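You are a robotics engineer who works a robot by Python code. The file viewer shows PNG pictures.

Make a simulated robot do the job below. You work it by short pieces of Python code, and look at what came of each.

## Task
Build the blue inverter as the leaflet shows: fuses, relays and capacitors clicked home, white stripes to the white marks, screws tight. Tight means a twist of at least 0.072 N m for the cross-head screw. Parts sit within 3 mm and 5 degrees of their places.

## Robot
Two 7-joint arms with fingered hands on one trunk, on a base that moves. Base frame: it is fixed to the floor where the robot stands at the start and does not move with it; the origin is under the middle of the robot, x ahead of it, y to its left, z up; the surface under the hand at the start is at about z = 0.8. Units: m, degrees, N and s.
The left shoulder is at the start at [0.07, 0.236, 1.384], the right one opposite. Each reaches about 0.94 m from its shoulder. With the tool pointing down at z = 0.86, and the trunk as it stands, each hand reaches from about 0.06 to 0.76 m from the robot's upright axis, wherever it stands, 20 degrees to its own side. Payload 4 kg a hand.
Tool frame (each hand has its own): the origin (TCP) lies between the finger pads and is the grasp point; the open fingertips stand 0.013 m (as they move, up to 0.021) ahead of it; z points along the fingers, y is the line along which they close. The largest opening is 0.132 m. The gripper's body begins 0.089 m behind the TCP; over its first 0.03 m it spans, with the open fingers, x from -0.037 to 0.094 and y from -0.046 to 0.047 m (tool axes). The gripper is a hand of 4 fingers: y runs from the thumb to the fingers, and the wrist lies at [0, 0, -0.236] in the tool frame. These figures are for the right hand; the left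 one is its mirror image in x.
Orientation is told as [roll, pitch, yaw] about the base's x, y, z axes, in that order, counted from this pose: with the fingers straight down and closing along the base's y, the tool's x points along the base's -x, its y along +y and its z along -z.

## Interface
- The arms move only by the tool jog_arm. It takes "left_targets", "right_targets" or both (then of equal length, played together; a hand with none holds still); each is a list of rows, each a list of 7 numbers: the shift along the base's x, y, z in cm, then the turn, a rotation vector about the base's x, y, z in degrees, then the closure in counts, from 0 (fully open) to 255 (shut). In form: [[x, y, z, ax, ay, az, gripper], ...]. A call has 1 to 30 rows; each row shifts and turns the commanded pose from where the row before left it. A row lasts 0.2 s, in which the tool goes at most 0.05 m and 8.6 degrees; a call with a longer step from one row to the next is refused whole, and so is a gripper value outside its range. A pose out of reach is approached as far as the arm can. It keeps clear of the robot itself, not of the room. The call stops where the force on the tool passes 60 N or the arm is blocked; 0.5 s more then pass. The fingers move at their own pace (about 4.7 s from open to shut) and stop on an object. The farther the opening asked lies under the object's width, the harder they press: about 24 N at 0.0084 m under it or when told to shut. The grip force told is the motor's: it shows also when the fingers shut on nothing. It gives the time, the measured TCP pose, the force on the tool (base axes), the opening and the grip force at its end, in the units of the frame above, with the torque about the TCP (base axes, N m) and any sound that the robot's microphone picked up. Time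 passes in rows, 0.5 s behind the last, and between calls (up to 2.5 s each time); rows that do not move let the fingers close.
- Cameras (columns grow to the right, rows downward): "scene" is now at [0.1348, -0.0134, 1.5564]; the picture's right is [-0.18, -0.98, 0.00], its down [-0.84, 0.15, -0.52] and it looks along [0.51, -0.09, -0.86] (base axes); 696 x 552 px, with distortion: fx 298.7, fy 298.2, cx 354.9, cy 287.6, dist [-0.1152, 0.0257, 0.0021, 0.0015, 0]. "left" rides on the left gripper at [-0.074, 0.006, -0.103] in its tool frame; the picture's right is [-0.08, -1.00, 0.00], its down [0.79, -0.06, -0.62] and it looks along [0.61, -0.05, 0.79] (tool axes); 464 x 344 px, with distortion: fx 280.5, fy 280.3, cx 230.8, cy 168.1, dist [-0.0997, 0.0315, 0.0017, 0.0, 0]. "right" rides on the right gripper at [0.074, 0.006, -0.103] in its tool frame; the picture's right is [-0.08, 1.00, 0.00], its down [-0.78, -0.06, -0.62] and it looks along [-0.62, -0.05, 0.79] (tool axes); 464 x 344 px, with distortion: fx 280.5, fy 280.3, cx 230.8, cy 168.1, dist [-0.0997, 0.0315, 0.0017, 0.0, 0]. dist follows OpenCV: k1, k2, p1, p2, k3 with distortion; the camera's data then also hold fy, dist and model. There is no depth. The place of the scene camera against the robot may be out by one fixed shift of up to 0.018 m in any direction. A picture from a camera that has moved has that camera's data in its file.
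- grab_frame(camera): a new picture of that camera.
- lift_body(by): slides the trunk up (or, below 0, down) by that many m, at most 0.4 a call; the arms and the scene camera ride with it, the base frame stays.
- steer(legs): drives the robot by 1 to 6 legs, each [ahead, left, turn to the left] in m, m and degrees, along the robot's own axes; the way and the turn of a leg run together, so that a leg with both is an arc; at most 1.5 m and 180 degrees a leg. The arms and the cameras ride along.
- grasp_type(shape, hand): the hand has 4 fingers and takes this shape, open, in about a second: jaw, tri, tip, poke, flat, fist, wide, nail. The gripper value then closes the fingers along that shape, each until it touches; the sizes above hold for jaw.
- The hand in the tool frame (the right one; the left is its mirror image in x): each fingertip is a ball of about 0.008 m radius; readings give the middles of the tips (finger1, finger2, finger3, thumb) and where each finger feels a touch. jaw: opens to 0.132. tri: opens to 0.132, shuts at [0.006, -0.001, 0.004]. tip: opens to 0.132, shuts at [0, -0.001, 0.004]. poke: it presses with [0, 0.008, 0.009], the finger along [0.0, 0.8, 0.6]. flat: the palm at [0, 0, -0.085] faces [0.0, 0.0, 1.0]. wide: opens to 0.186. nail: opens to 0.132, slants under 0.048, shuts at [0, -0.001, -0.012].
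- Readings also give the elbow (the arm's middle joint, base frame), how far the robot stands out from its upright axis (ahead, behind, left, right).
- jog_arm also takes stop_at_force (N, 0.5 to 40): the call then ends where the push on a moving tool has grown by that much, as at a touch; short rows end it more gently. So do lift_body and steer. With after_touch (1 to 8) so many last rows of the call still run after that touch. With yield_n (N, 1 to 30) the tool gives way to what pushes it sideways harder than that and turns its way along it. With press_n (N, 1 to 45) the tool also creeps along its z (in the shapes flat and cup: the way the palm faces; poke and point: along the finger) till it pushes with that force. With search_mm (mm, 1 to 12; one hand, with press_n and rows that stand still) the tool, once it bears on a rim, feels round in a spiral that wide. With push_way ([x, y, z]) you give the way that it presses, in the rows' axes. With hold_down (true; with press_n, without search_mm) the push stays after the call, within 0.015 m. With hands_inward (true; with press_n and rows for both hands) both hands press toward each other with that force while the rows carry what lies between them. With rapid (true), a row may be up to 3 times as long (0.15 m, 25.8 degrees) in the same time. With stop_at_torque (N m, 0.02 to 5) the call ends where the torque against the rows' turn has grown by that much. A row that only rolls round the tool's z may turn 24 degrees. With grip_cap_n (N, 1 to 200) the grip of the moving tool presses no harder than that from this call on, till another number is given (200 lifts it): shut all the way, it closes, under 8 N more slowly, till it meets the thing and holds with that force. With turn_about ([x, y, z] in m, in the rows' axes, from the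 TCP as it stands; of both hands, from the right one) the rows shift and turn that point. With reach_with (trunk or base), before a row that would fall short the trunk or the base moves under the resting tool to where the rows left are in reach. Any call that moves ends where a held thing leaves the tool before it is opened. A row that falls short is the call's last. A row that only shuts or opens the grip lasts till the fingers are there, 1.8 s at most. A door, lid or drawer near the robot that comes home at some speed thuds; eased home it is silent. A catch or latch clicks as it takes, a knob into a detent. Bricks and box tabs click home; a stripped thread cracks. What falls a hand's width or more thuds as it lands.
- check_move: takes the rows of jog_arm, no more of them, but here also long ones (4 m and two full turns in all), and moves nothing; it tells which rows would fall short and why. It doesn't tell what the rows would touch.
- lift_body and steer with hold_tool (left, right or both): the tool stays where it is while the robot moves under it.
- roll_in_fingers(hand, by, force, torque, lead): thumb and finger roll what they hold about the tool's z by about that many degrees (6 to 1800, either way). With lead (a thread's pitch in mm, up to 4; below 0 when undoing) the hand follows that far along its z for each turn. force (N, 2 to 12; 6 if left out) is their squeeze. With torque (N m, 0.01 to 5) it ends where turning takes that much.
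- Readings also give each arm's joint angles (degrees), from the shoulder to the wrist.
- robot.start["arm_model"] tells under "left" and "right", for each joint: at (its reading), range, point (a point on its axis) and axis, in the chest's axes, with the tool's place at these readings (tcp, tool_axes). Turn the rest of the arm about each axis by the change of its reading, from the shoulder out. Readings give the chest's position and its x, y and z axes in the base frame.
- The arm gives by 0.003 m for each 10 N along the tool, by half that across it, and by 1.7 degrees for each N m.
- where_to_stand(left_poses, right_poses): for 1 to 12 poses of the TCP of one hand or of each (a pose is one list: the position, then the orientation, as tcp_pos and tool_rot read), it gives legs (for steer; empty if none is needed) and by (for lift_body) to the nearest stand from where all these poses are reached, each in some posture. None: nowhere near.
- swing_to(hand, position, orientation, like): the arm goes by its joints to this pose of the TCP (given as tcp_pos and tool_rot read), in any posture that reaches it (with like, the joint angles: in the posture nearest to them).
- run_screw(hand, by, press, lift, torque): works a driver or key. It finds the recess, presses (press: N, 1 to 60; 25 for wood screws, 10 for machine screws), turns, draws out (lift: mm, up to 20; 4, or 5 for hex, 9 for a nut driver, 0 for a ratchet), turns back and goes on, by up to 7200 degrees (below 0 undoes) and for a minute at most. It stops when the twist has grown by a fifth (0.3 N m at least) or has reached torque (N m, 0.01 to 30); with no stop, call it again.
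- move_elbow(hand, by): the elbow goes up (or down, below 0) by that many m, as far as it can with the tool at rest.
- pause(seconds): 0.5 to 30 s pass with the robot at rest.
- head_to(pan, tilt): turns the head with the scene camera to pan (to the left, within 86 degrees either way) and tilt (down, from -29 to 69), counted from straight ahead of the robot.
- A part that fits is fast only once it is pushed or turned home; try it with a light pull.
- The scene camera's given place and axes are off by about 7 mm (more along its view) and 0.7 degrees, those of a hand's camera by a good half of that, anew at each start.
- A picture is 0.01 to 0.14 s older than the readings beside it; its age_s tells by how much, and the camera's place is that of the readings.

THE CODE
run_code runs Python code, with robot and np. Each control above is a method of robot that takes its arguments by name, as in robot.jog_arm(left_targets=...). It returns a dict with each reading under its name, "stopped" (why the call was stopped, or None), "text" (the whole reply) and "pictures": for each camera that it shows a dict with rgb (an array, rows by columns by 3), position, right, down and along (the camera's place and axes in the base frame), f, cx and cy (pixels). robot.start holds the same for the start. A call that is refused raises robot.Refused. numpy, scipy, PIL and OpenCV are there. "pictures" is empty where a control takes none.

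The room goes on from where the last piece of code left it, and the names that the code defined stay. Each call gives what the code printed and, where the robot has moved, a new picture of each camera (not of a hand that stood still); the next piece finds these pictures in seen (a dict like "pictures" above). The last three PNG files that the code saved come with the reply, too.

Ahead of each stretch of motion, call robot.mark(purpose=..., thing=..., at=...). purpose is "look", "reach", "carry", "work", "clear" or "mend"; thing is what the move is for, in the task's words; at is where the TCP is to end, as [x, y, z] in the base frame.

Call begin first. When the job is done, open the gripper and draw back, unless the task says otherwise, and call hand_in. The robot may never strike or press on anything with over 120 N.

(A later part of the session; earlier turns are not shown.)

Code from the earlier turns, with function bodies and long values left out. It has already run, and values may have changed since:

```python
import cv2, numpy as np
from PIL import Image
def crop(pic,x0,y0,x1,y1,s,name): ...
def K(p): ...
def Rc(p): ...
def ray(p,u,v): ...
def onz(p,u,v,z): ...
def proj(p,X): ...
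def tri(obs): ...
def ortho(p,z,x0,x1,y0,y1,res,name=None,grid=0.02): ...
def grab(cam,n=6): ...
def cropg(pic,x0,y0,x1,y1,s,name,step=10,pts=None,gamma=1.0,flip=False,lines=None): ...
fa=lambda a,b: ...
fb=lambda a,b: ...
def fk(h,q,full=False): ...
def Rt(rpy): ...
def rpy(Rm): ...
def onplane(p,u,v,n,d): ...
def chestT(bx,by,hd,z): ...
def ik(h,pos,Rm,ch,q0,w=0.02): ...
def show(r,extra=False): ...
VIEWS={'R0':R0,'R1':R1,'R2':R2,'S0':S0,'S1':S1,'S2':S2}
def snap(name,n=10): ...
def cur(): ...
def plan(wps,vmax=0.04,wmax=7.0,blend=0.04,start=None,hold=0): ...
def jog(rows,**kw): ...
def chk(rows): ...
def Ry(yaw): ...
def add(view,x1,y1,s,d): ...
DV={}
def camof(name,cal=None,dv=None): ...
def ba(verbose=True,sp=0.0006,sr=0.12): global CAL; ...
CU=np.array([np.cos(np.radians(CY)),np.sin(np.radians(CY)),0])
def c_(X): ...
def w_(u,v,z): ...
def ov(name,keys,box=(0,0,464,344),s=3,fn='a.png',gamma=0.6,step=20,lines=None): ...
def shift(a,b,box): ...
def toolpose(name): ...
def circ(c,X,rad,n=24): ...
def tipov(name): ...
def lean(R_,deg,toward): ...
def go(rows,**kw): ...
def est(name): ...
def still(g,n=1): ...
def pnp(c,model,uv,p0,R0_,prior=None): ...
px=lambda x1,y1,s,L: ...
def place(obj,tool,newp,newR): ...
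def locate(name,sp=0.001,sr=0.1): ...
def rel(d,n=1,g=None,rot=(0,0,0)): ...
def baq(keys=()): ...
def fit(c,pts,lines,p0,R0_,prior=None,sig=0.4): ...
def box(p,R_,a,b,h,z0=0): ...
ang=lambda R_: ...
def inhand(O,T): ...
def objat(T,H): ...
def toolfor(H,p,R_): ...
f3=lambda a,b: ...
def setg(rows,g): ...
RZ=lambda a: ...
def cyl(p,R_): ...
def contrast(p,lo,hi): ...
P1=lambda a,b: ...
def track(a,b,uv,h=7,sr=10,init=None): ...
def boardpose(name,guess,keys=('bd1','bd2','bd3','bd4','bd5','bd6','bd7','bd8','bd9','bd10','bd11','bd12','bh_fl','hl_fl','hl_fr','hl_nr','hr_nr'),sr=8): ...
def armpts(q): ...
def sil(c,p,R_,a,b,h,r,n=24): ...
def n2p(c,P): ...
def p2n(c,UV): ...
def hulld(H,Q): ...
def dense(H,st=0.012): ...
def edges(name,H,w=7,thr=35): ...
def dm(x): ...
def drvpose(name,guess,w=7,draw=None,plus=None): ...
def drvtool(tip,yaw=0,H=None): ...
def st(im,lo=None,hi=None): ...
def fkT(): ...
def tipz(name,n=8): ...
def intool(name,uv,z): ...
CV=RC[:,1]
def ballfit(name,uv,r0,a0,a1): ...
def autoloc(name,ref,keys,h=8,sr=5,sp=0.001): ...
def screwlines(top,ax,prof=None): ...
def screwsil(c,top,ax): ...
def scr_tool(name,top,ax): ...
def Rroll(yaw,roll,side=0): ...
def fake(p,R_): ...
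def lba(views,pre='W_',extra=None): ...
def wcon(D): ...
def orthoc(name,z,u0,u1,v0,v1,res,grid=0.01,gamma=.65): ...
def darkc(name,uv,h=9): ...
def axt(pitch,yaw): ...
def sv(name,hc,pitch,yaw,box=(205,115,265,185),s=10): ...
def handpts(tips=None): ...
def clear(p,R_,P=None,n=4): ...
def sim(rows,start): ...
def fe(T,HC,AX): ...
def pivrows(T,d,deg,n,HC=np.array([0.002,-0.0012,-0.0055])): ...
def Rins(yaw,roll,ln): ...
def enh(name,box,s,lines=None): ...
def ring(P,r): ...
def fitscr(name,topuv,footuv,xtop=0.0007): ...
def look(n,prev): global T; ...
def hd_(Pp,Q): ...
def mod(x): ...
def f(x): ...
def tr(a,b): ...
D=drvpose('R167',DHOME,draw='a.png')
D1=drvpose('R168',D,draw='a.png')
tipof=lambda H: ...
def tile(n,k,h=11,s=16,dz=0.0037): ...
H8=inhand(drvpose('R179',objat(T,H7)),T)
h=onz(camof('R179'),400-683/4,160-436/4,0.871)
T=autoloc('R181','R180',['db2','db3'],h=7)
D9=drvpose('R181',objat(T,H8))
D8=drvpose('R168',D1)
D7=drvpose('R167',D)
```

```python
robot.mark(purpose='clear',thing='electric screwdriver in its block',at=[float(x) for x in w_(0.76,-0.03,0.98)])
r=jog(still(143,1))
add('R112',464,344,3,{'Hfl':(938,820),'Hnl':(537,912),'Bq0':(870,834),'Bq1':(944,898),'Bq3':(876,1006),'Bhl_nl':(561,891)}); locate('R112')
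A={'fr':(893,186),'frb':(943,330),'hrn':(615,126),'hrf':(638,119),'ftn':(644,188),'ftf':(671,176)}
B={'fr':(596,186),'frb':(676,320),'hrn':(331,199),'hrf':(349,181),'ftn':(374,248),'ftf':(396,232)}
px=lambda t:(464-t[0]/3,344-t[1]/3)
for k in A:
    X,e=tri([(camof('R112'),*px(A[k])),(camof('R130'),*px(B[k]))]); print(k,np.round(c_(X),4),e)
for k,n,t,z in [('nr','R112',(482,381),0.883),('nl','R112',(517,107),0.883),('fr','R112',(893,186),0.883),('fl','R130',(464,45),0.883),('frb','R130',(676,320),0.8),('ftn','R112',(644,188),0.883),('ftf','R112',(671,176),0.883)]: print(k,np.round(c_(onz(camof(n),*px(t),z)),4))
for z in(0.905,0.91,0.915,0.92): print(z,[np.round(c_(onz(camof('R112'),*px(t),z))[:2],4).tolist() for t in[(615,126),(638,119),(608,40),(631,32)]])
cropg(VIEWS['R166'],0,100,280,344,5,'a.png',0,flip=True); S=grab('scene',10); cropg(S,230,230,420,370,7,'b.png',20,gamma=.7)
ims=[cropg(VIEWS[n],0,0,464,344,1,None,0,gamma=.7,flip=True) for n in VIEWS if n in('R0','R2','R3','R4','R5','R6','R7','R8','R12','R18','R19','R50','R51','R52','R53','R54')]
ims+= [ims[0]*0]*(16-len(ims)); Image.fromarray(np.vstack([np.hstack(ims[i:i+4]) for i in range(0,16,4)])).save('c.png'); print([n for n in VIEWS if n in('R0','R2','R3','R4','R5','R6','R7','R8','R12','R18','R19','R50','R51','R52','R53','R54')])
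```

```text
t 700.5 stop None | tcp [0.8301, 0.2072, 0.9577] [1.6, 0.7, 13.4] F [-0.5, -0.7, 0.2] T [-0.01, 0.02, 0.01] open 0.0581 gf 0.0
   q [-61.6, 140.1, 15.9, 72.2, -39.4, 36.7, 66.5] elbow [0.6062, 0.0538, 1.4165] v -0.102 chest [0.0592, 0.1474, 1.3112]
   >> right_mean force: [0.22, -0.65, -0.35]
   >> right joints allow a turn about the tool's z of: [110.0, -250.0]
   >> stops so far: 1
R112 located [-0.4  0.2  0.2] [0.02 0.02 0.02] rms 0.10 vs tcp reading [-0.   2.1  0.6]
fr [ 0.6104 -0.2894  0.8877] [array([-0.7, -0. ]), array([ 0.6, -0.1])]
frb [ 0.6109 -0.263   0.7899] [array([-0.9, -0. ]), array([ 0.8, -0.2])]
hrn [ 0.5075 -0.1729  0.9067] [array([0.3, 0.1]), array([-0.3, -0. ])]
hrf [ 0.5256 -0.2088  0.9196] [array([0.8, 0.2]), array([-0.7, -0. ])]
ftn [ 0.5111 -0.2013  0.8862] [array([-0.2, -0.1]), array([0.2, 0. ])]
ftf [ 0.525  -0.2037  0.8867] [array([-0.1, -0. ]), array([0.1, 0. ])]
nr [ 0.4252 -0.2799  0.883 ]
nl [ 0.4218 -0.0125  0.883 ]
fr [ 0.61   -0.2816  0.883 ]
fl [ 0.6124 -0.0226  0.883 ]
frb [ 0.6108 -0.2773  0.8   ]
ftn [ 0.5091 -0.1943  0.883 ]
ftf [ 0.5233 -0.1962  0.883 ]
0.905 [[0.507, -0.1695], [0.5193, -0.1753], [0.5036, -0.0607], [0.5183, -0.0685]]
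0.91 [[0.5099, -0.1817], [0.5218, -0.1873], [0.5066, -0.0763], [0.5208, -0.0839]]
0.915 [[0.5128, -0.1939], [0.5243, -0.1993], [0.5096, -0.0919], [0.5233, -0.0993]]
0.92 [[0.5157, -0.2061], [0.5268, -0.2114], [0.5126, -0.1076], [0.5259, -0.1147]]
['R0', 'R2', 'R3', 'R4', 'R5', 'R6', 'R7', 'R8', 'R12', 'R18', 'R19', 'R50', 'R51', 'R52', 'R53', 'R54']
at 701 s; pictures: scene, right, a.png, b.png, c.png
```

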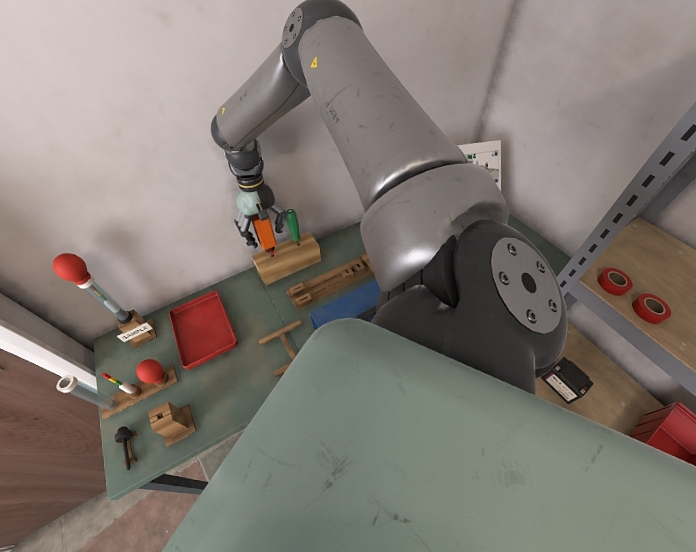

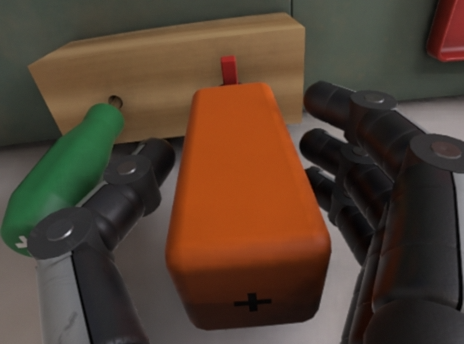

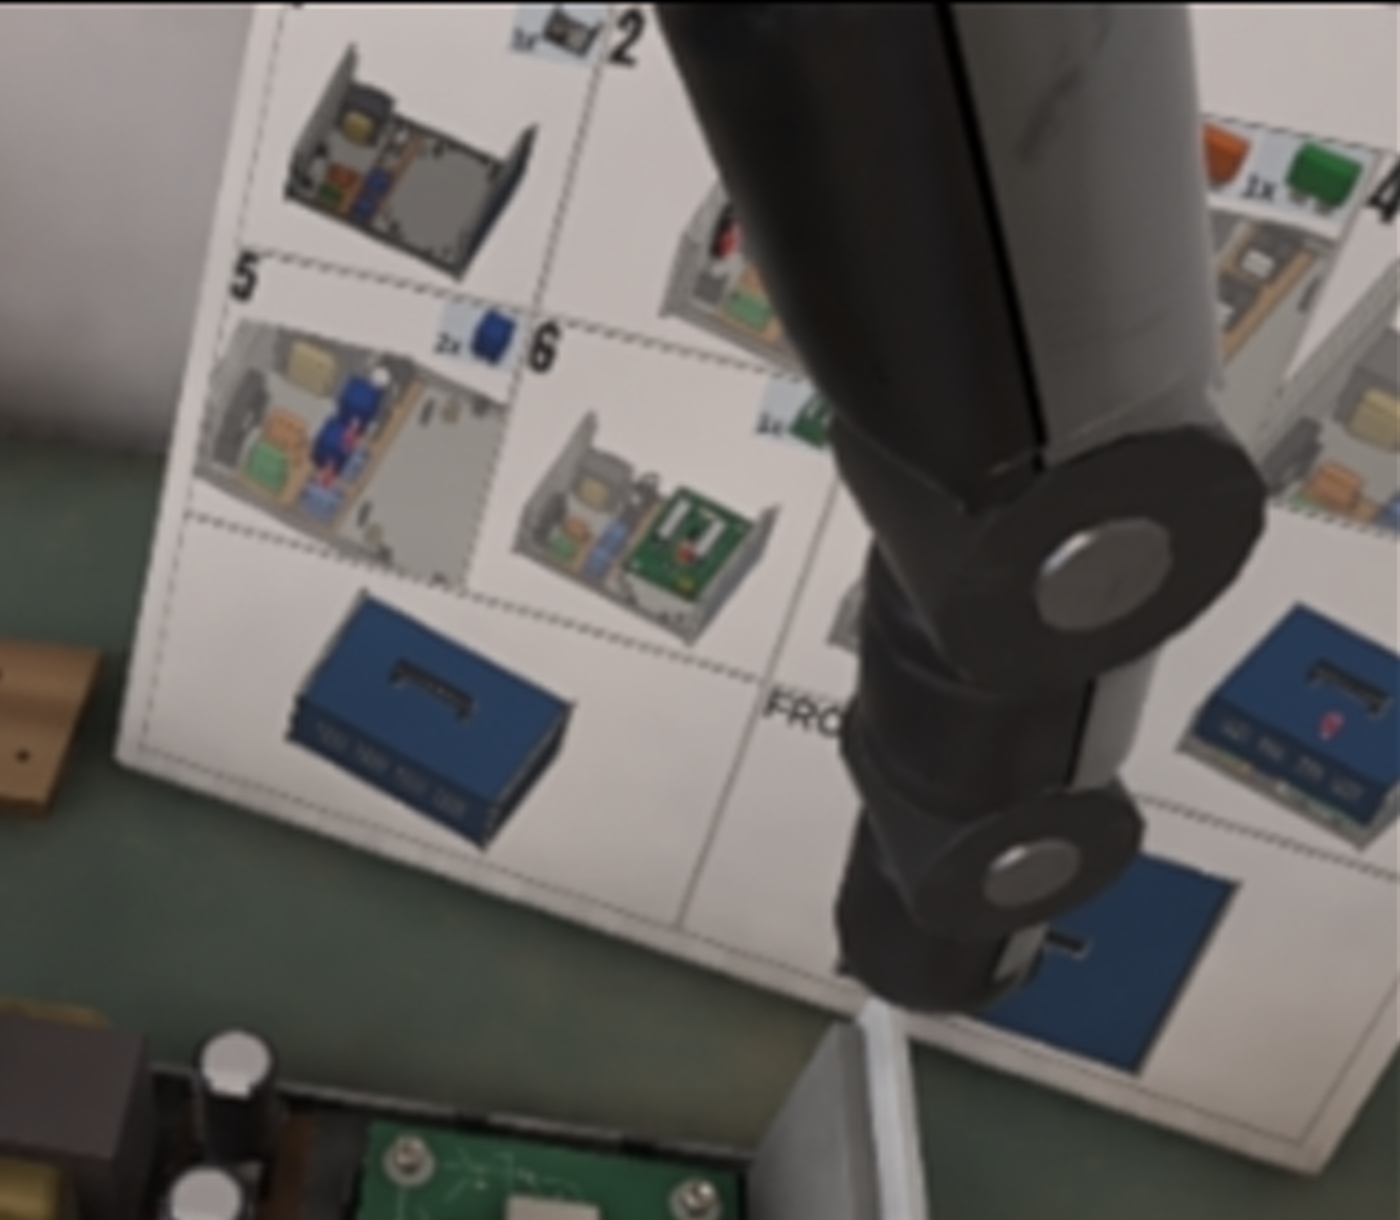

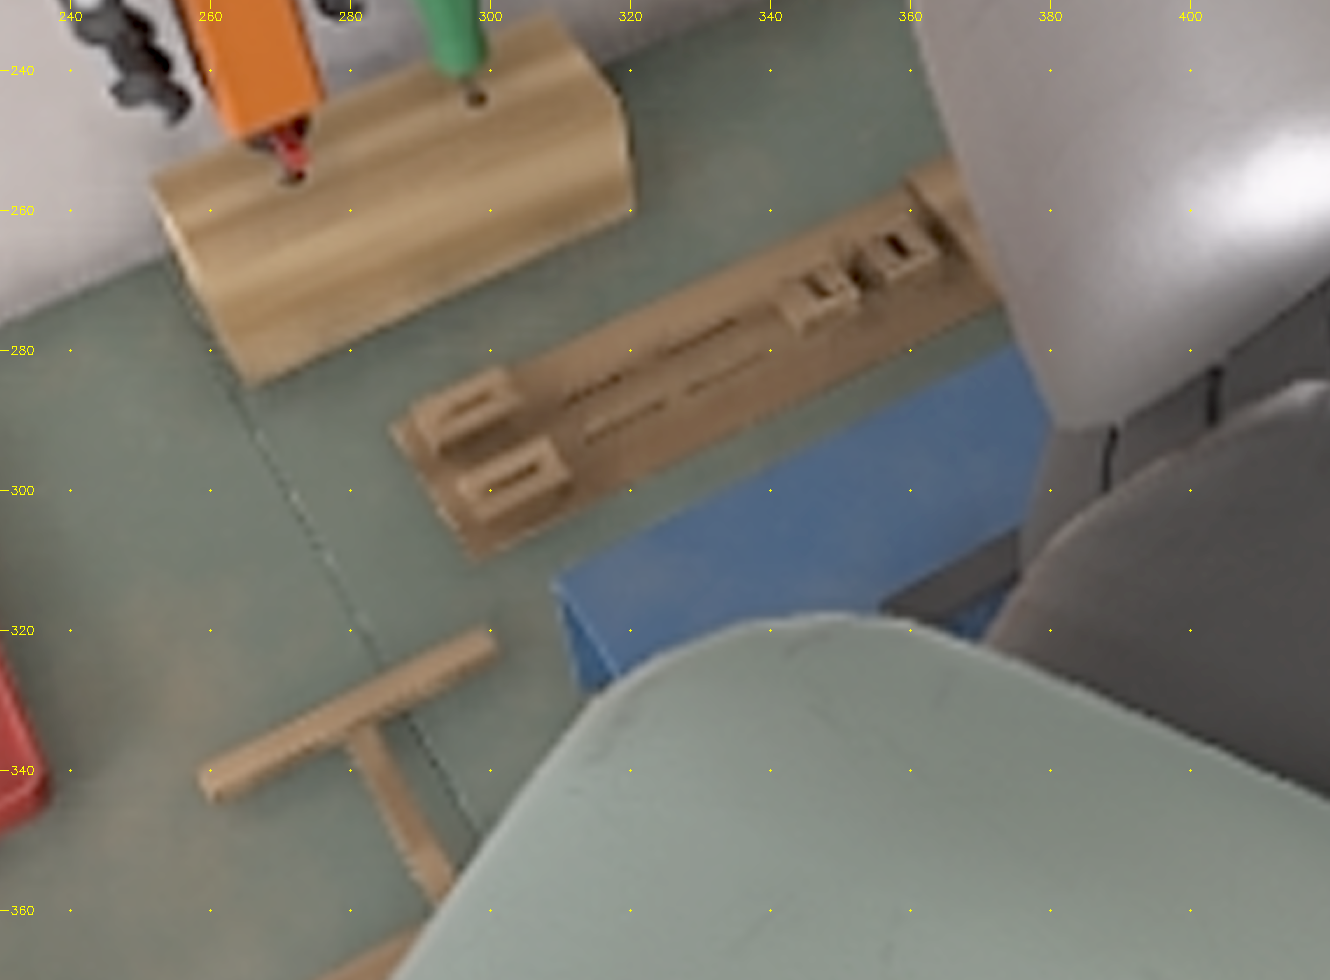

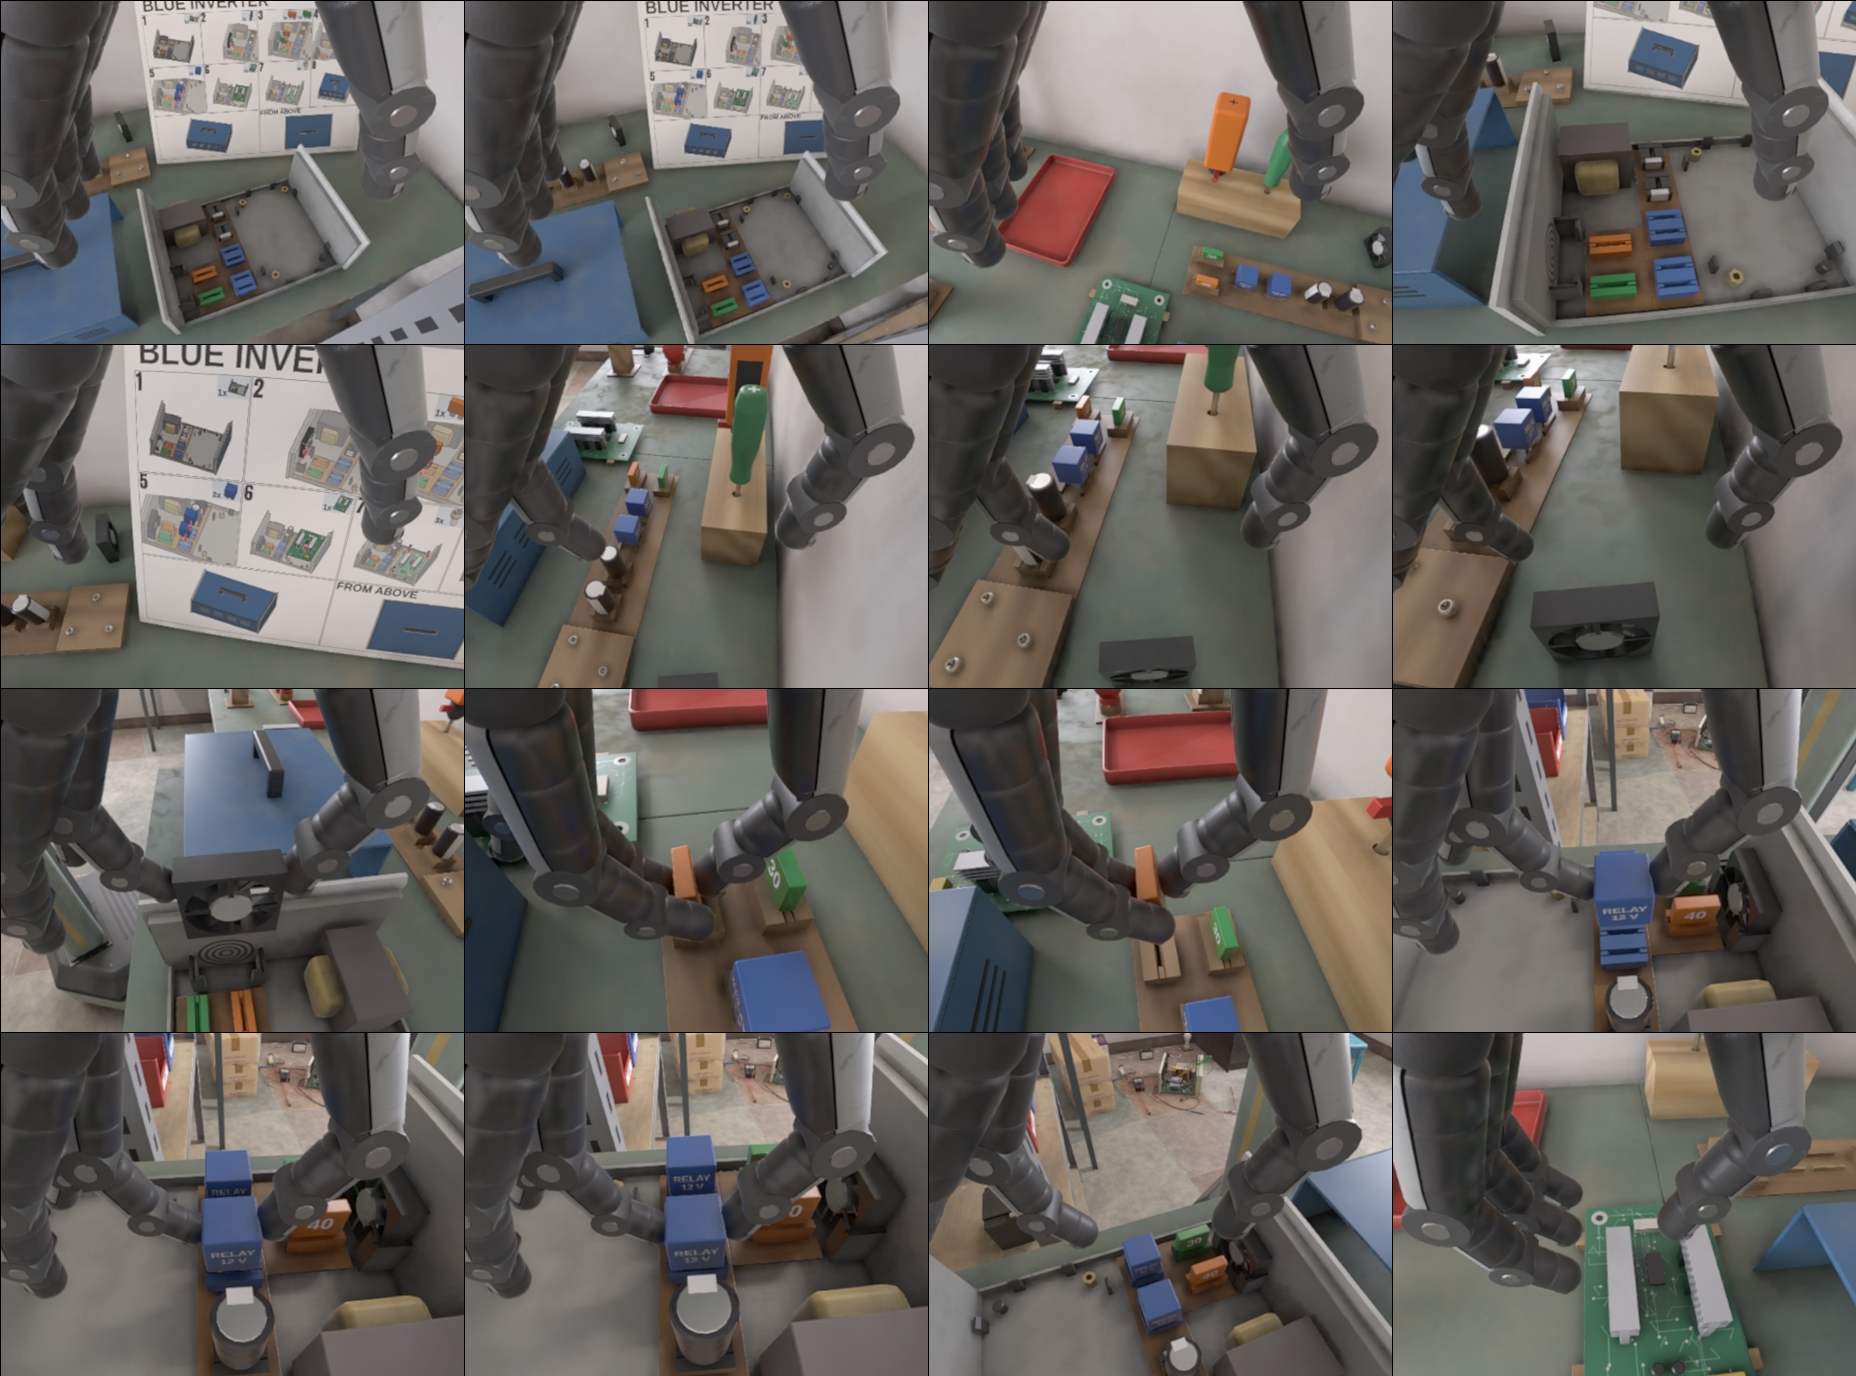

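```python
s=grab('scene',3); Image.fromarray(cv2.resize(s['rgb'],None,fx=1.8,fy=1.8,interpolation=cv2.INTER_CUBIC)).save('a.png')
rr=grab('right',3); Image.fromarray(cv2.resize(rr['rgb'][::-1,::-1],None,fx=2.5,fy=2.5,interpolation=cv2.INTER_CUBIC)).save('b.png')
print([ (k, np.round(c_(np.array(v['position'])),3).tolist()) for k,v in VIEWS.items()])
```

```text
[('R0', [0.316, -0.379, 1.233]), ('R1', [0.355, -0.316, 1.232]), ('R2', [0.354, -0.321, 1.232]), ('S0', [0.126, -0.049, 1.556]), ('S1', [0.101, -0.119, 1.616]), ('S2', [0.168, -0.036, 1.616]), ('R3', [0.565, -0.014, 1.232]), ('S3', [0.217, 0.101, 1.567]), ('S4', [0.217, 0.101, 1.567]), ('R4', [0.361, -0.389, 1.042]), ('R5', [0.596, -0.462, 1.138]), ('R6', [0.84, -0.341, 1.109]), ('S6', [0.218, 0.1, 1.566]), ('R7', [0.839, -0.343, 1.004]), ('R8', [0.845, -0.356, 0.955]), ('S8', [0.218, 0.1, 1.462]), ('R9', [0.844, -0.357, 0.955]), ('R10', [0.838, -0.391, 0.943]), ('R11', [0.837, -0.391, 0.943]), ('R12', [0.446, -0.439, 1.053]), ('R13', [0.443, -0.433, 0.988]), ('R14', [0.443, -0.433, 0.955]), ('R15', [0.441, -0.444, 1.04]), ('R16', [0.696, -0.116, 0.992]), ('R17', [0.693, -0.116, 0.937]), ('R18', [0.692, -0.116, 0.936]), ('R19', [0.694, -0.115, 0.999]), ('S19', [0.217, 0.101, 1.412]), ('R20', [0.478, -0.457, 0.98]), ('R21', [0.476, -0.458, 0.957]), ('R22', [0.476, -0.455, 0.952]), ('R23', [0.477, -0.457, 0.945]), ('R24', [0.458, -0.466, 1.04]), ('R25', [0.741, -0.116, 0.974]), ('R26', [0.744, -0.121, 0.939]), ('R27', [0.739, -0.119, 0.999]), ('R28', [0.421, -0.462, 0.98]), ('R29', [0.42, -0.463, 0.96]), ('R30', [0.42, -0.463, 0.946]), ('R31', [0.429, -0.465, 1.039]), ('R32', [0.732, -0.166, 0.997]), ('R33', [0.731, -0.167, 0.952]), ('R34', [0.732, -0.165, 1.014]), ('S34', [0.217, 0.1, 1.412]), ('R35', [0.553, -0.512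, 0.997]), ('R36', [0.555, -0.512, 0.969]), ('R37', [0.554, -0.51, 0.962]), ('R38', [0.686, -0.259, 0.996]), ('R39', [0.683, -0.258, 0.954]), ('R40', [0.478, -0.497, 1.008]), ('R41', [0.477, -0.498, 0.973]), ('R42', [0.477, -0.496, 0.963]), ('R43', [0.722, -0.172, 0.989]), ('R44', [0.721, -0.172, 0.938]), ('R45', [0.422, -0.512, 0.996]), ('R46', [0.422, -0.509, 0.961]), ('R47', [0.425, -0.511, 0.948]), ('R48', [0.802, -0.152, 0.985]), ('R49', [0.799, -0.152, 0.94]), ('R50', [0.546, -0.443, 1.004]), ('R51', [0.546, -0.445, 0.963]), ('R52', [0.547, -0.443, 0.954]), ('R53', [0.543, -0.464, 1.056]), ('R54', [0.524, 0.089, 1.003]), ('R55', [0.525, 0.089, 0.944]), ('R56', [0.526, 0.089, 0.944]), ('R57', [0.524, 0.088, 0.984]), ('R58', [0.417, -0.491, 1.048]), ('R59', [0.421, -0.492, 0.978]), ('R60', [0.421, -0.491, 0.96]), ('S60', [0.216, 0.099, 1.412]), ('R61', [0.421, -0.492, 1.043]), ('R62', [0.702, -0.017, 1.089]), ('S62', [0.218, 0.101, 1.497]), ('R63', [0.781, -0.017, 1.063]), ('R64', [0.781, -0.017, 1.063]), ('R65', [0.78, -0.016, 1.148]), ('S65', [0.219, 0.101, 1.497]), ('R66', [0.631, -0.278, 1.108]), ('R67', [0.629, -0.278, 1.085]), ('R68', [0.676, -0.221, 1.115]), ('S68', [0.218, 0.099, 1.498]), ('R69', [0.682, -0.215, 1.085]), ('R70', [0.678, -0.216, 1.075]), ('R71', [0.678, -0.214, 1.074]), ('R72', [0.639, -0.247, 1.073]), ('R73', [0.639, -0.248, 1.102]), ('S73', [0.218, 0.099, 1.498]), ('R74', [0.628, -0.283, 1.081]), ('R75', [0.629, -0.283, 1.074]), ('R76', [0.64, -0.321, 1.072]), ('R77', [0.638, -0.323, 1.083]), ('S77', [0.218, 0.099, 1.498]), ('R78', [0.633, -0.325, 1.093]), ('R79', [0.635, -0.324, 1.075]), ('R80', [0.633, -0.324, 1.073]), ('R81', [0.634, -0.322, 1.088]), ('S81', [0.218, 0.099, 1.498]), ('R82', [0.682, -0.397, 1.076]), ('R83', [0.681, -0.399,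 1.096]), ('S83', [0.218, 0.099, 1.498]), ('R84', [0.782, -0.014, 1.149]), ('R85', [0.78, -0.017, 1.064]), ('R86', [0.643, -0.172, 1.06]), ('R87', [0.637, -0.314, 0.95]), ('R88', [0.635, -0.314, 0.913]), ('R89', [0.635, -0.315, 0.913]), ('R90', [0.635, -0.315, 0.914]), ('R91', [0.636, -0.316, 0.939]), ('R92', [0.636, -0.316, 0.94]), ('R93', [0.631, -0.323, 0.949]), ('R94', [0.634, -0.328, 0.929]), ('R95', [0.631, -0.326, 0.928]), ('R96', [0.631, -0.326, 0.933]), ('R97', [0.632, -0.328, 0.93]), ('R98', [0.632, -0.328, 0.93]), ('R99', [0.633, -0.327, 0.93]), ('R100', [0.632, -0.328, 0.933]), ('R101', [0.632, -0.328, 0.933]), ('R102', [0.632, -0.326, 0.913]), ('R103', [0.633, -0.325, 0.912]), ('R104', [0.633, -0.326, 0.917]), ('R105', [0.632, -0.327, 0.919]), ('R106', [0.632, -0.327, 0.919]), ('R107', [0.632, -0.328, 0.927]), ('R108', [0.63, -0.351, 0.925]), ('R109', [0.632, -0.354, 0.921]), ('R110', [0.633, -0.352, 0.921]), ('R111', [0.633, -0.352, 0.918]), ('R112', [0.597, -0.559, 1.066]), ('R113', [0.597, -0.559, 0.961]), ('R114', [0.596, -0.56, 0.935]), ('R115', [0.611, -0.554, 0.929]), ('R116', [0.611, -0.553, 0.923]), ('R117', [0.611, -0.552, 0.924]), ('R118', [0.614, -0.553, 0.945]), ('R119', [0.729, -0.379, 0.928]), ('R120', [0.728, -0.378, 0.915]), ('R121', [0.728, -0.378, 0.914]), ('R122', [0.729, -0.379, 0.919]), ('R123', [0.729, -0.379, 0.929]), ('R124', [0.583, -0.643, 1.012]), ('R125', [0.583, -0.642, 0.968]), ('R126', [0.584, -0.643, 0.95]), ('R127', [0.584, -0.643, 0.951]), ('R128', [0.583, -0.645, 0.935]), ('R129', [0.584, -0.643, 0.929]), ('R130', [0.578, -0.615, 1.054]), ('R131', [0.65, -0.279, 0.932]), ('R132', [0.65, -0.274, 0.915]), ('R133', [0.649, -0.274, 0.914]), ('R134', [0.649, -0.281, 0.916]), ('R135', [0.666, -0.293, 0.864]), ('R136', [0.665, -0.293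, 0.856]), ('R137', [0.665, -0.293, 0.849]), ('R138', [0.661, -0.294, 0.851]), ('R139', [0.658, -0.294, 0.854]), ('R140', [0.664, -0.295, 0.879]), ('R141', [0.664, -0.296, 0.89]), ('R142', [0.676, -0.217, 0.871]), ('R143', [0.674, -0.218, 0.867]), ('R144', [0.675, -0.218, 0.863]), ('R144b', [0.675, -0.218, 0.863]), ('R145', [0.672, -0.216, 0.851]), ('R146', [0.673, -0.216, 0.857]), ('R147', [0.701, -0.247, 0.917]), ('R148', [0.701, -0.248, 0.915]), ('R149', [0.699, -0.249, 0.928]), ('R150', [0.471, -0.546, 0.989]), ('R151', [0.468, -0.547, 0.943]), ('R152', [0.469, -0.546, 0.94]), ('R153', [0.469, -0.543, 0.937]), ('R154', [0.467, -0.544, 0.938]), ('R155', [0.468, -0.545, 0.934]), ('R156', [0.468, -0.544, 0.93]), ('R157', [0.474, -0.543, 0.98]), ('R158', [0.447, -0.558, 0.937]), ('R159', [0.437, -0.558, 0.926]), ('R160', [0.438, -0.557, 0.925]), ('R161', [0.438, -0.556, 0.926]), ('R162', [0.438, -0.556, 0.927]), ('R163', [0.438, -0.556, 0.927]), ('R164', [0.354, -0.48, 0.944]), ('R165', [0.372, -0.472, 1.046]), ('R166', [0.373, -0.472, 1.187]), ('R167', [0.707, -0.013, 1.081]), ('R168', [0.78, -0.018, 1.061]), ('R169', [0.483, -0.477, 1.11]), ('R170', [0.483, -0.481, 1.096]), ('R171', [0.484, -0.492, 1.081]), ('R172', [0.484, -0.495, 1.107]), ('R173', [0.484, -0.572, 1.095]), ('R174', [0.488, -0.579, 1.084]), ('R175', [0.405, -0.552, 1.109]), ('R176', [0.406, -0.555, 1.095]), ('R177', [0.412, -0.559, 1.084]), ('R178', [0.413, -0.558, 1.119]), ('R179', [0.784, -0.018, 1.15]), ('R180', [0.783, -0.019, 1.117]), ('R181', [0.782, -0.02, 1.115])]
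at 701 s; pictures: a.png, b.png
```

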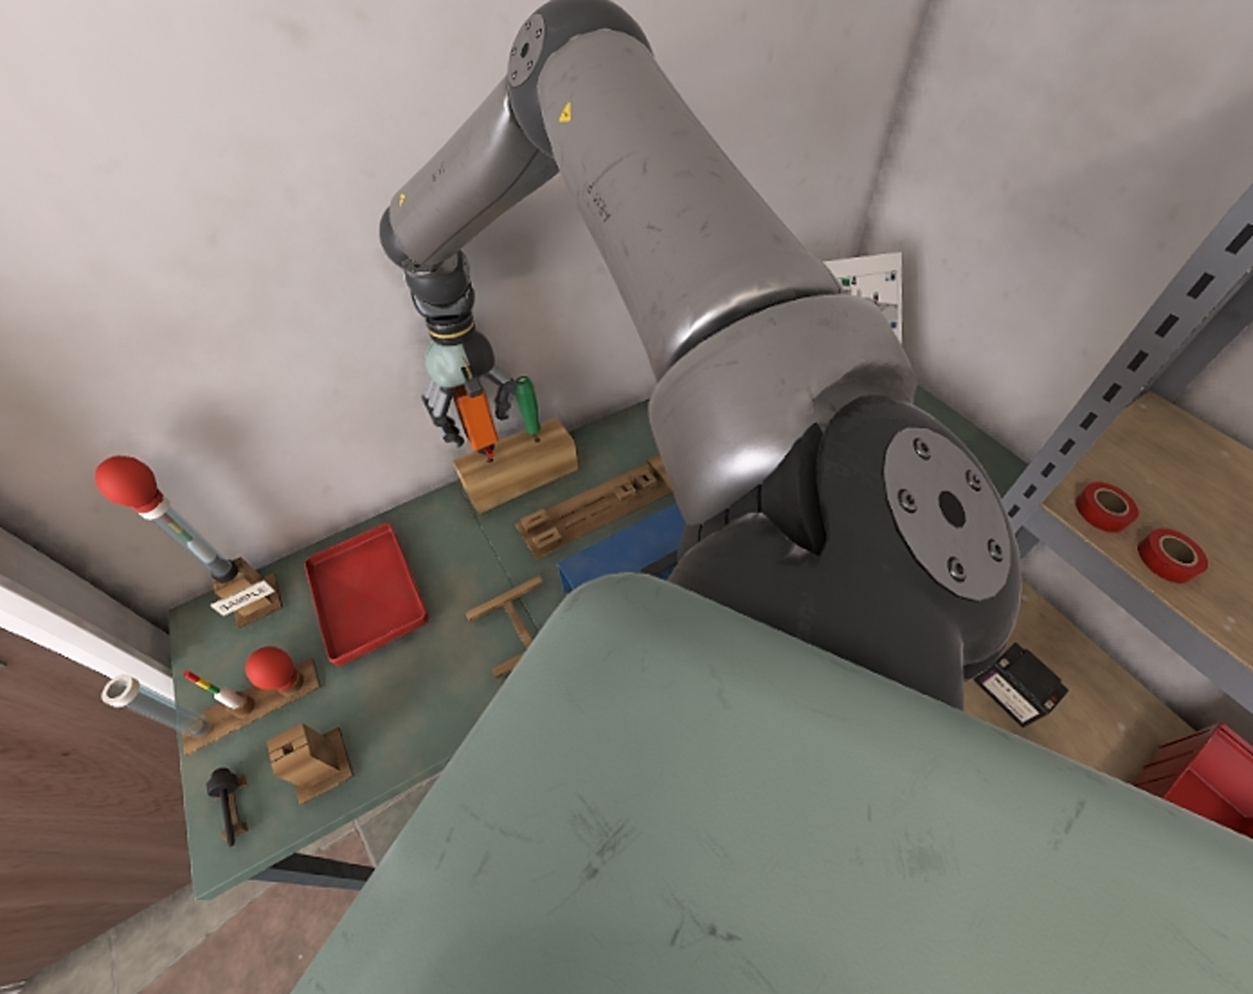

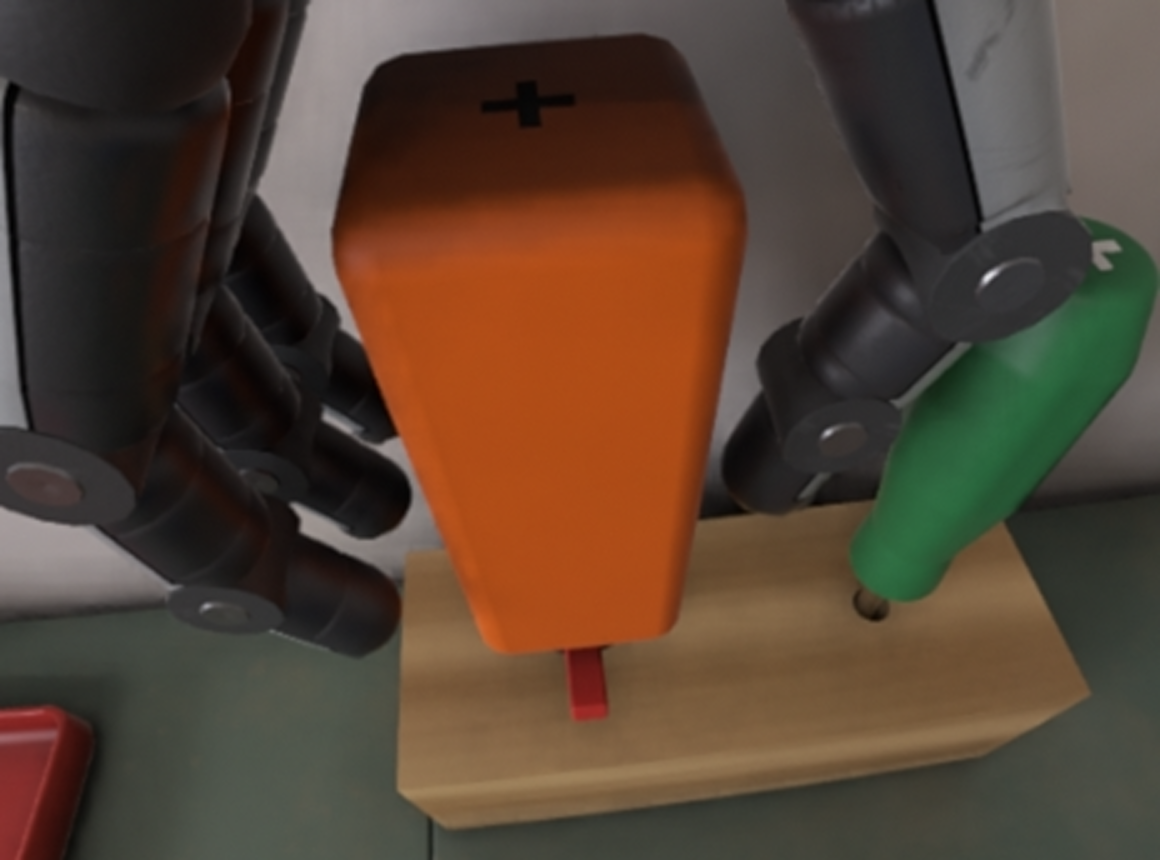

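```python
def mosaic(names,fn,s=1.4,cols=2):
    ims=[]
    for n in names:
        im=VIEWS[n]['rgb'][::-1,::-1]; im=(255*(im/255.)**.7).astype(np.uint8); im=cv2.resize(im,None,fx=s,fy=s,interpolation=cv2.INTER_CUBIC); cv2.putText(im,n,(5,20),0,.7,(255,255,0),2); ims.append(im)
    while len(ims)%cols: ims.append(ims[0]*0)
    Image.fromarray(np.vstack([np.hstack(ims[i:i+cols]) for i in range(0,len(ims),cols)])).save(fn)
mosaic(['R0','R2','R4','R5'],'a.png')
mosaic(['R112','R124','R130','R150'],'b.png')
mosaic(['R157','R165','R166','R12'],'c.png')
print(sorted(DV.keys()))
```

```text
['R0', 'R102', 'R104', 'R107', 'R108', 'R109', 'R111', 'R112', 'R113', 'R114', 'R115', 'R116', 'R117', 'R118', 'R119', 'R12', 'R120', 'R124', 'R125', 'R127', 'R128', 'R129', 'R13', 'R130', 'R131', 'R132', 'R133', 'R134', 'R135', 'R136', 'R137', 'R138', 'R139', 'R14', 'R140', 'R142', 'R143', 'R144', 'R145', 'R146', 'R147', 'R148', 'R15', 'R150', 'R151', 'R152', 'R153', 'R154', 'R155', 'R156', 'R157', 'R158', 'R159', 'R16', 'R160', 'R161', 'R162', 'R163', 'R164', 'R165', 'R167', 'R168', 'R169', 'R17', 'R170', 'R171', 'R172', 'R173', 'R174', 'R175', 'R176', 'R177', 'R178', 'R179', 'R180', 'R181', 'R2', 'R20', 'R21', 'R22', 'R25', 'R26', 'R28', 'R3', 'R32', 'R33', 'R34', 'R35', 'R38', 'R39', 'R4', 'R40', 'R43', 'R44', 'R45', 'R46', 'R48', 'R49', 'R5', 'R50', 'R54', 'R55', 'R58', 'R59', 'R6', 'R60', 'R66', 'R68', 'R69', 'R7', 'R77', 'R78', 'R8', 'R81', 'R87', 'R88', 'R92', 'R93', 'R94', 'R97']
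at 701 s; pictures: a.png, b.png, c.png
```

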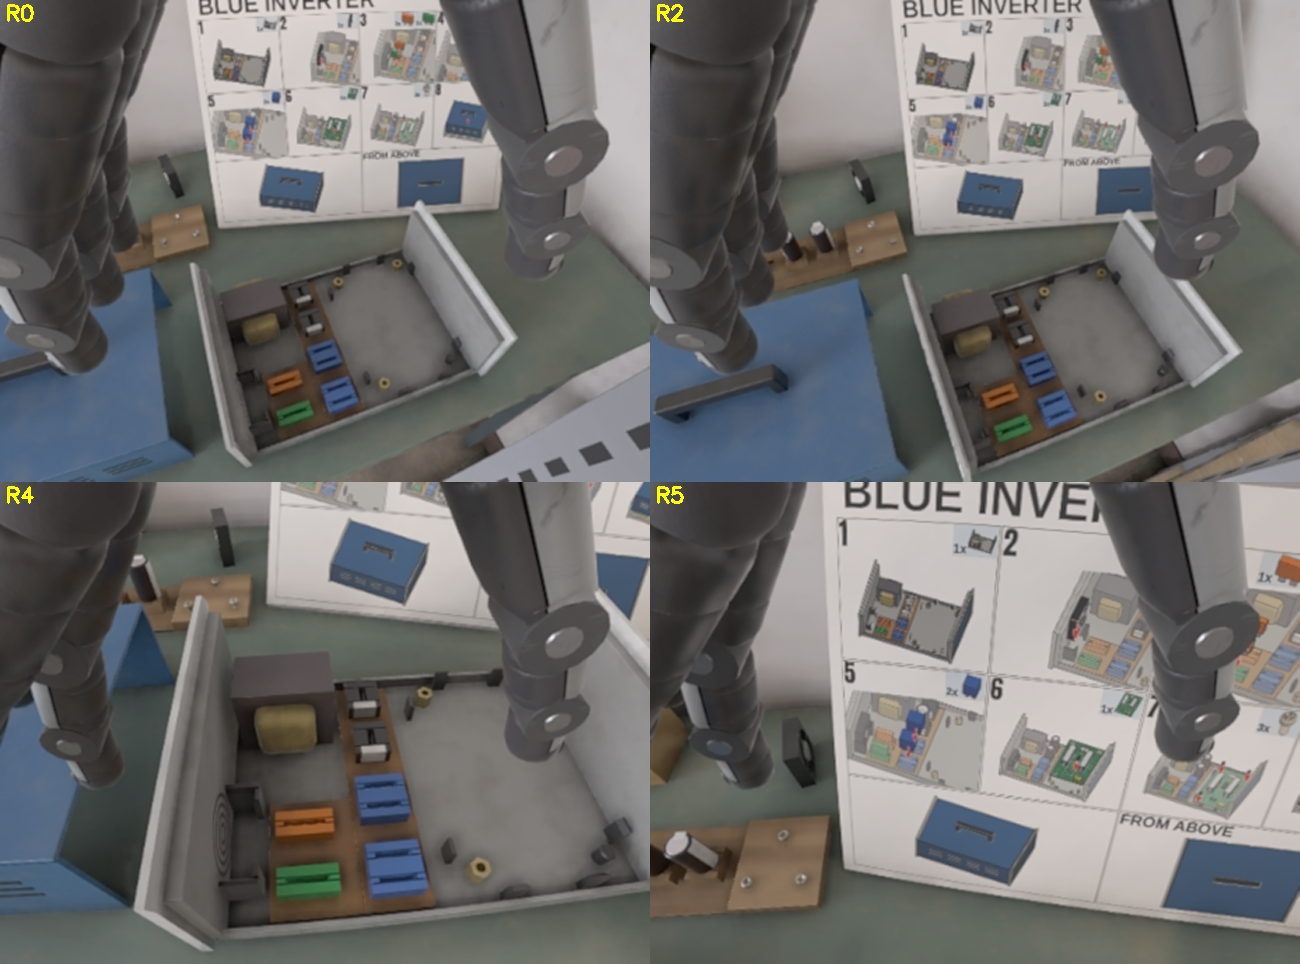

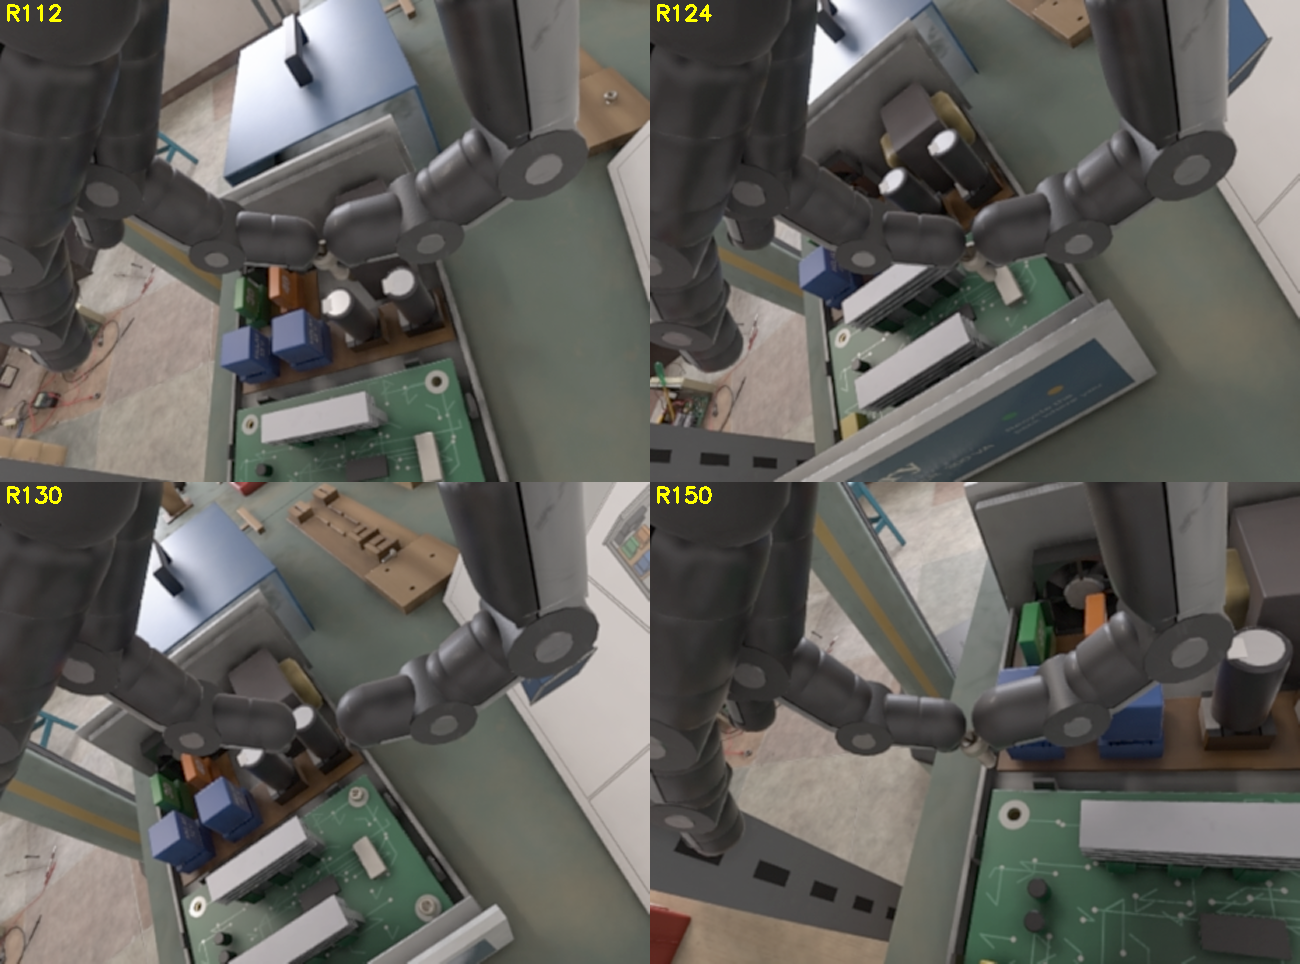

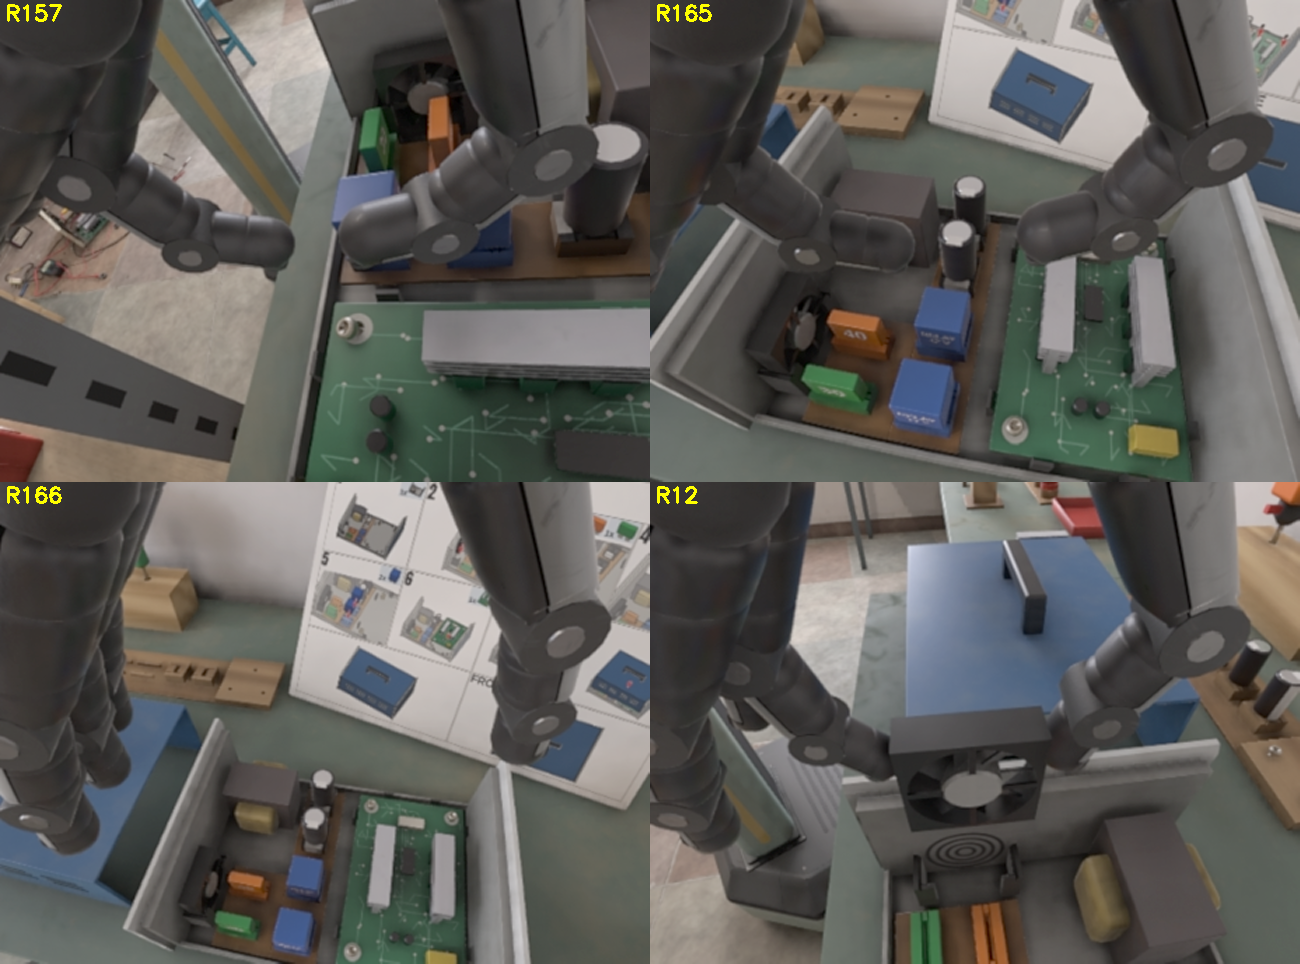

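```python
def zoomat(name,X,h=25,s=8,lines=None,gamma=.7,pts=None):
    c=camof(name); u,v=proj(c,X)[0]; u=int(round(u)); v=int(round(v))
    im=cropg(VIEWS[name],u-h,v-h,u+h,v+h,s,None,0,gamma=gamma,flip=True,lines=None if lines is None else [proj(c,L) for L in lines],pts=None if pts is None else proj(c,pts))
    cv2.putText(im,'%s x1=%d y1=%d s=%g'%(name,u+h,v+h,s),(4,14),0,.5,(255,255,0),1); return im
def tile(ims,fn,cols=3):
    ims=list(ims)
    while len(ims)%cols: ims.append(ims[0]*0)
    Image.fromarray(np.vstack([np.hstack(ims[i:i+cols]) for i in range(0,len(ims),cols)])).save(fn)
def sees(X,m=15):
    out=[]
    for n in DV:
        c=camof(n); d=(X-c['position'])@Rc(c)
        if d[2]>0.03 and abs(d[0]/d[2])<1 and abs(d[1]/d[2])<.8:
            u,v=proj(c,X)[0]
            if m<u<464-m and m<v<344-m: out.append((round(float(d[2]),3),n))
    return sorted(out)
for nm,X in dict(LF=w_(.584,-.335,.897),LN=w_(.399,-.335,.897),RF=w_(.584,-.593,.897),RN=w_(.399,-.593,.897)).items(): print(nm,sees(X))
```

```text
LF [(0.128, 'R20'), (0.189, 'R15'), (0.191, 'R32'), (0.191, 'R35'), (0.195, 'R45'), (0.196, 'R12'), (0.198, 'R69'), (0.203, 'R34'), (0.208, 'R171'), (0.208, 'R40'), (0.213, 'R170'), (0.214, 'R58'), (0.22, 'R68'), (0.224, 'R169'), (0.233, 'R172'), (0.251, 'R4'), (0.265, 'R112'), (0.265, 'R165'), (0.283, 'R124'), (0.302, 'R130'), (0.305, 'R177'), (0.318, 'R176'), (0.328, 'R175'), (0.33, 'R178'), (0.402, 'R2'), (0.412, 'R0')]
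LN [(0.106, 'R14'), (0.123, 'R22'), (0.13, 'R21'), (0.131, 'R13'), (0.137, 'R4'), (0.144, 'R28'), (0.147, 'R20'), (0.177, 'R15'), (0.181, 'R50'), (0.183, 'R12'), (0.186, 'R45'), (0.231, 'R114'), (0.234, 'R116'), (0.235, 'R117'), (0.24, 'R115'), (0.249, 'R113'), (0.252, 'R118'), (0.276, 'R127'), (0.279, 'R177'), (0.286, 'R125'), (0.286, 'R176'), (0.296, 'R175'), (0.304, 'R0'), (0.309, 'R178'), (0.311, 'R130'), (0.318, 'R124'), (0.323, 'R112')]
RF [(0.056, 'R129'), (0.062, 'R128'), (0.074, 'R127'), (0.085, 'R125'), (0.118, 'R124'), (0.133, 'R130'), (0.169, 'R59'), (0.206, 'R171'), (0.206, 'R174'), (0.217, 'R173'), (0.223, 'R170'), (0.225, 'R172'), (0.227, 'R58'), (0.235, 'R165'), (0.236, 'R169'), (0.265, 'R4'), (0.348, 'R69'), (0.368, 'R68'), (0.455, 'R2'), (0.466, 'R0')]
RN [(0.347, 'R2'), (0.358, 'R0')]
at 701 s; pictures: none, as the robot has not moved
```

```python
LF=w_(.584,-.335,.894);LN=w_(.399,-.335,.894);RF=w_(.584,-.593,.894);RN=w_(.399,-.593,.894)
tile([zoomat(n,LF) for n in ['R15','R35','R12','R112','R124','R130','R4','R165','R69']],'a.png')
tile([zoomat(n,LN) for n in ['R13','R4','R28','R15','R12','R45','R20','R14','R0']],'b.png')
tile([zoomat(n,RF) for n in ['R124','R130','R59','R171','R174','R173','R58']]+[zoomat(n,RN) for n in ['R0','R2']],'c.png')
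```

```text
at 701 s; pictures: a.png, b.png, c.png
```

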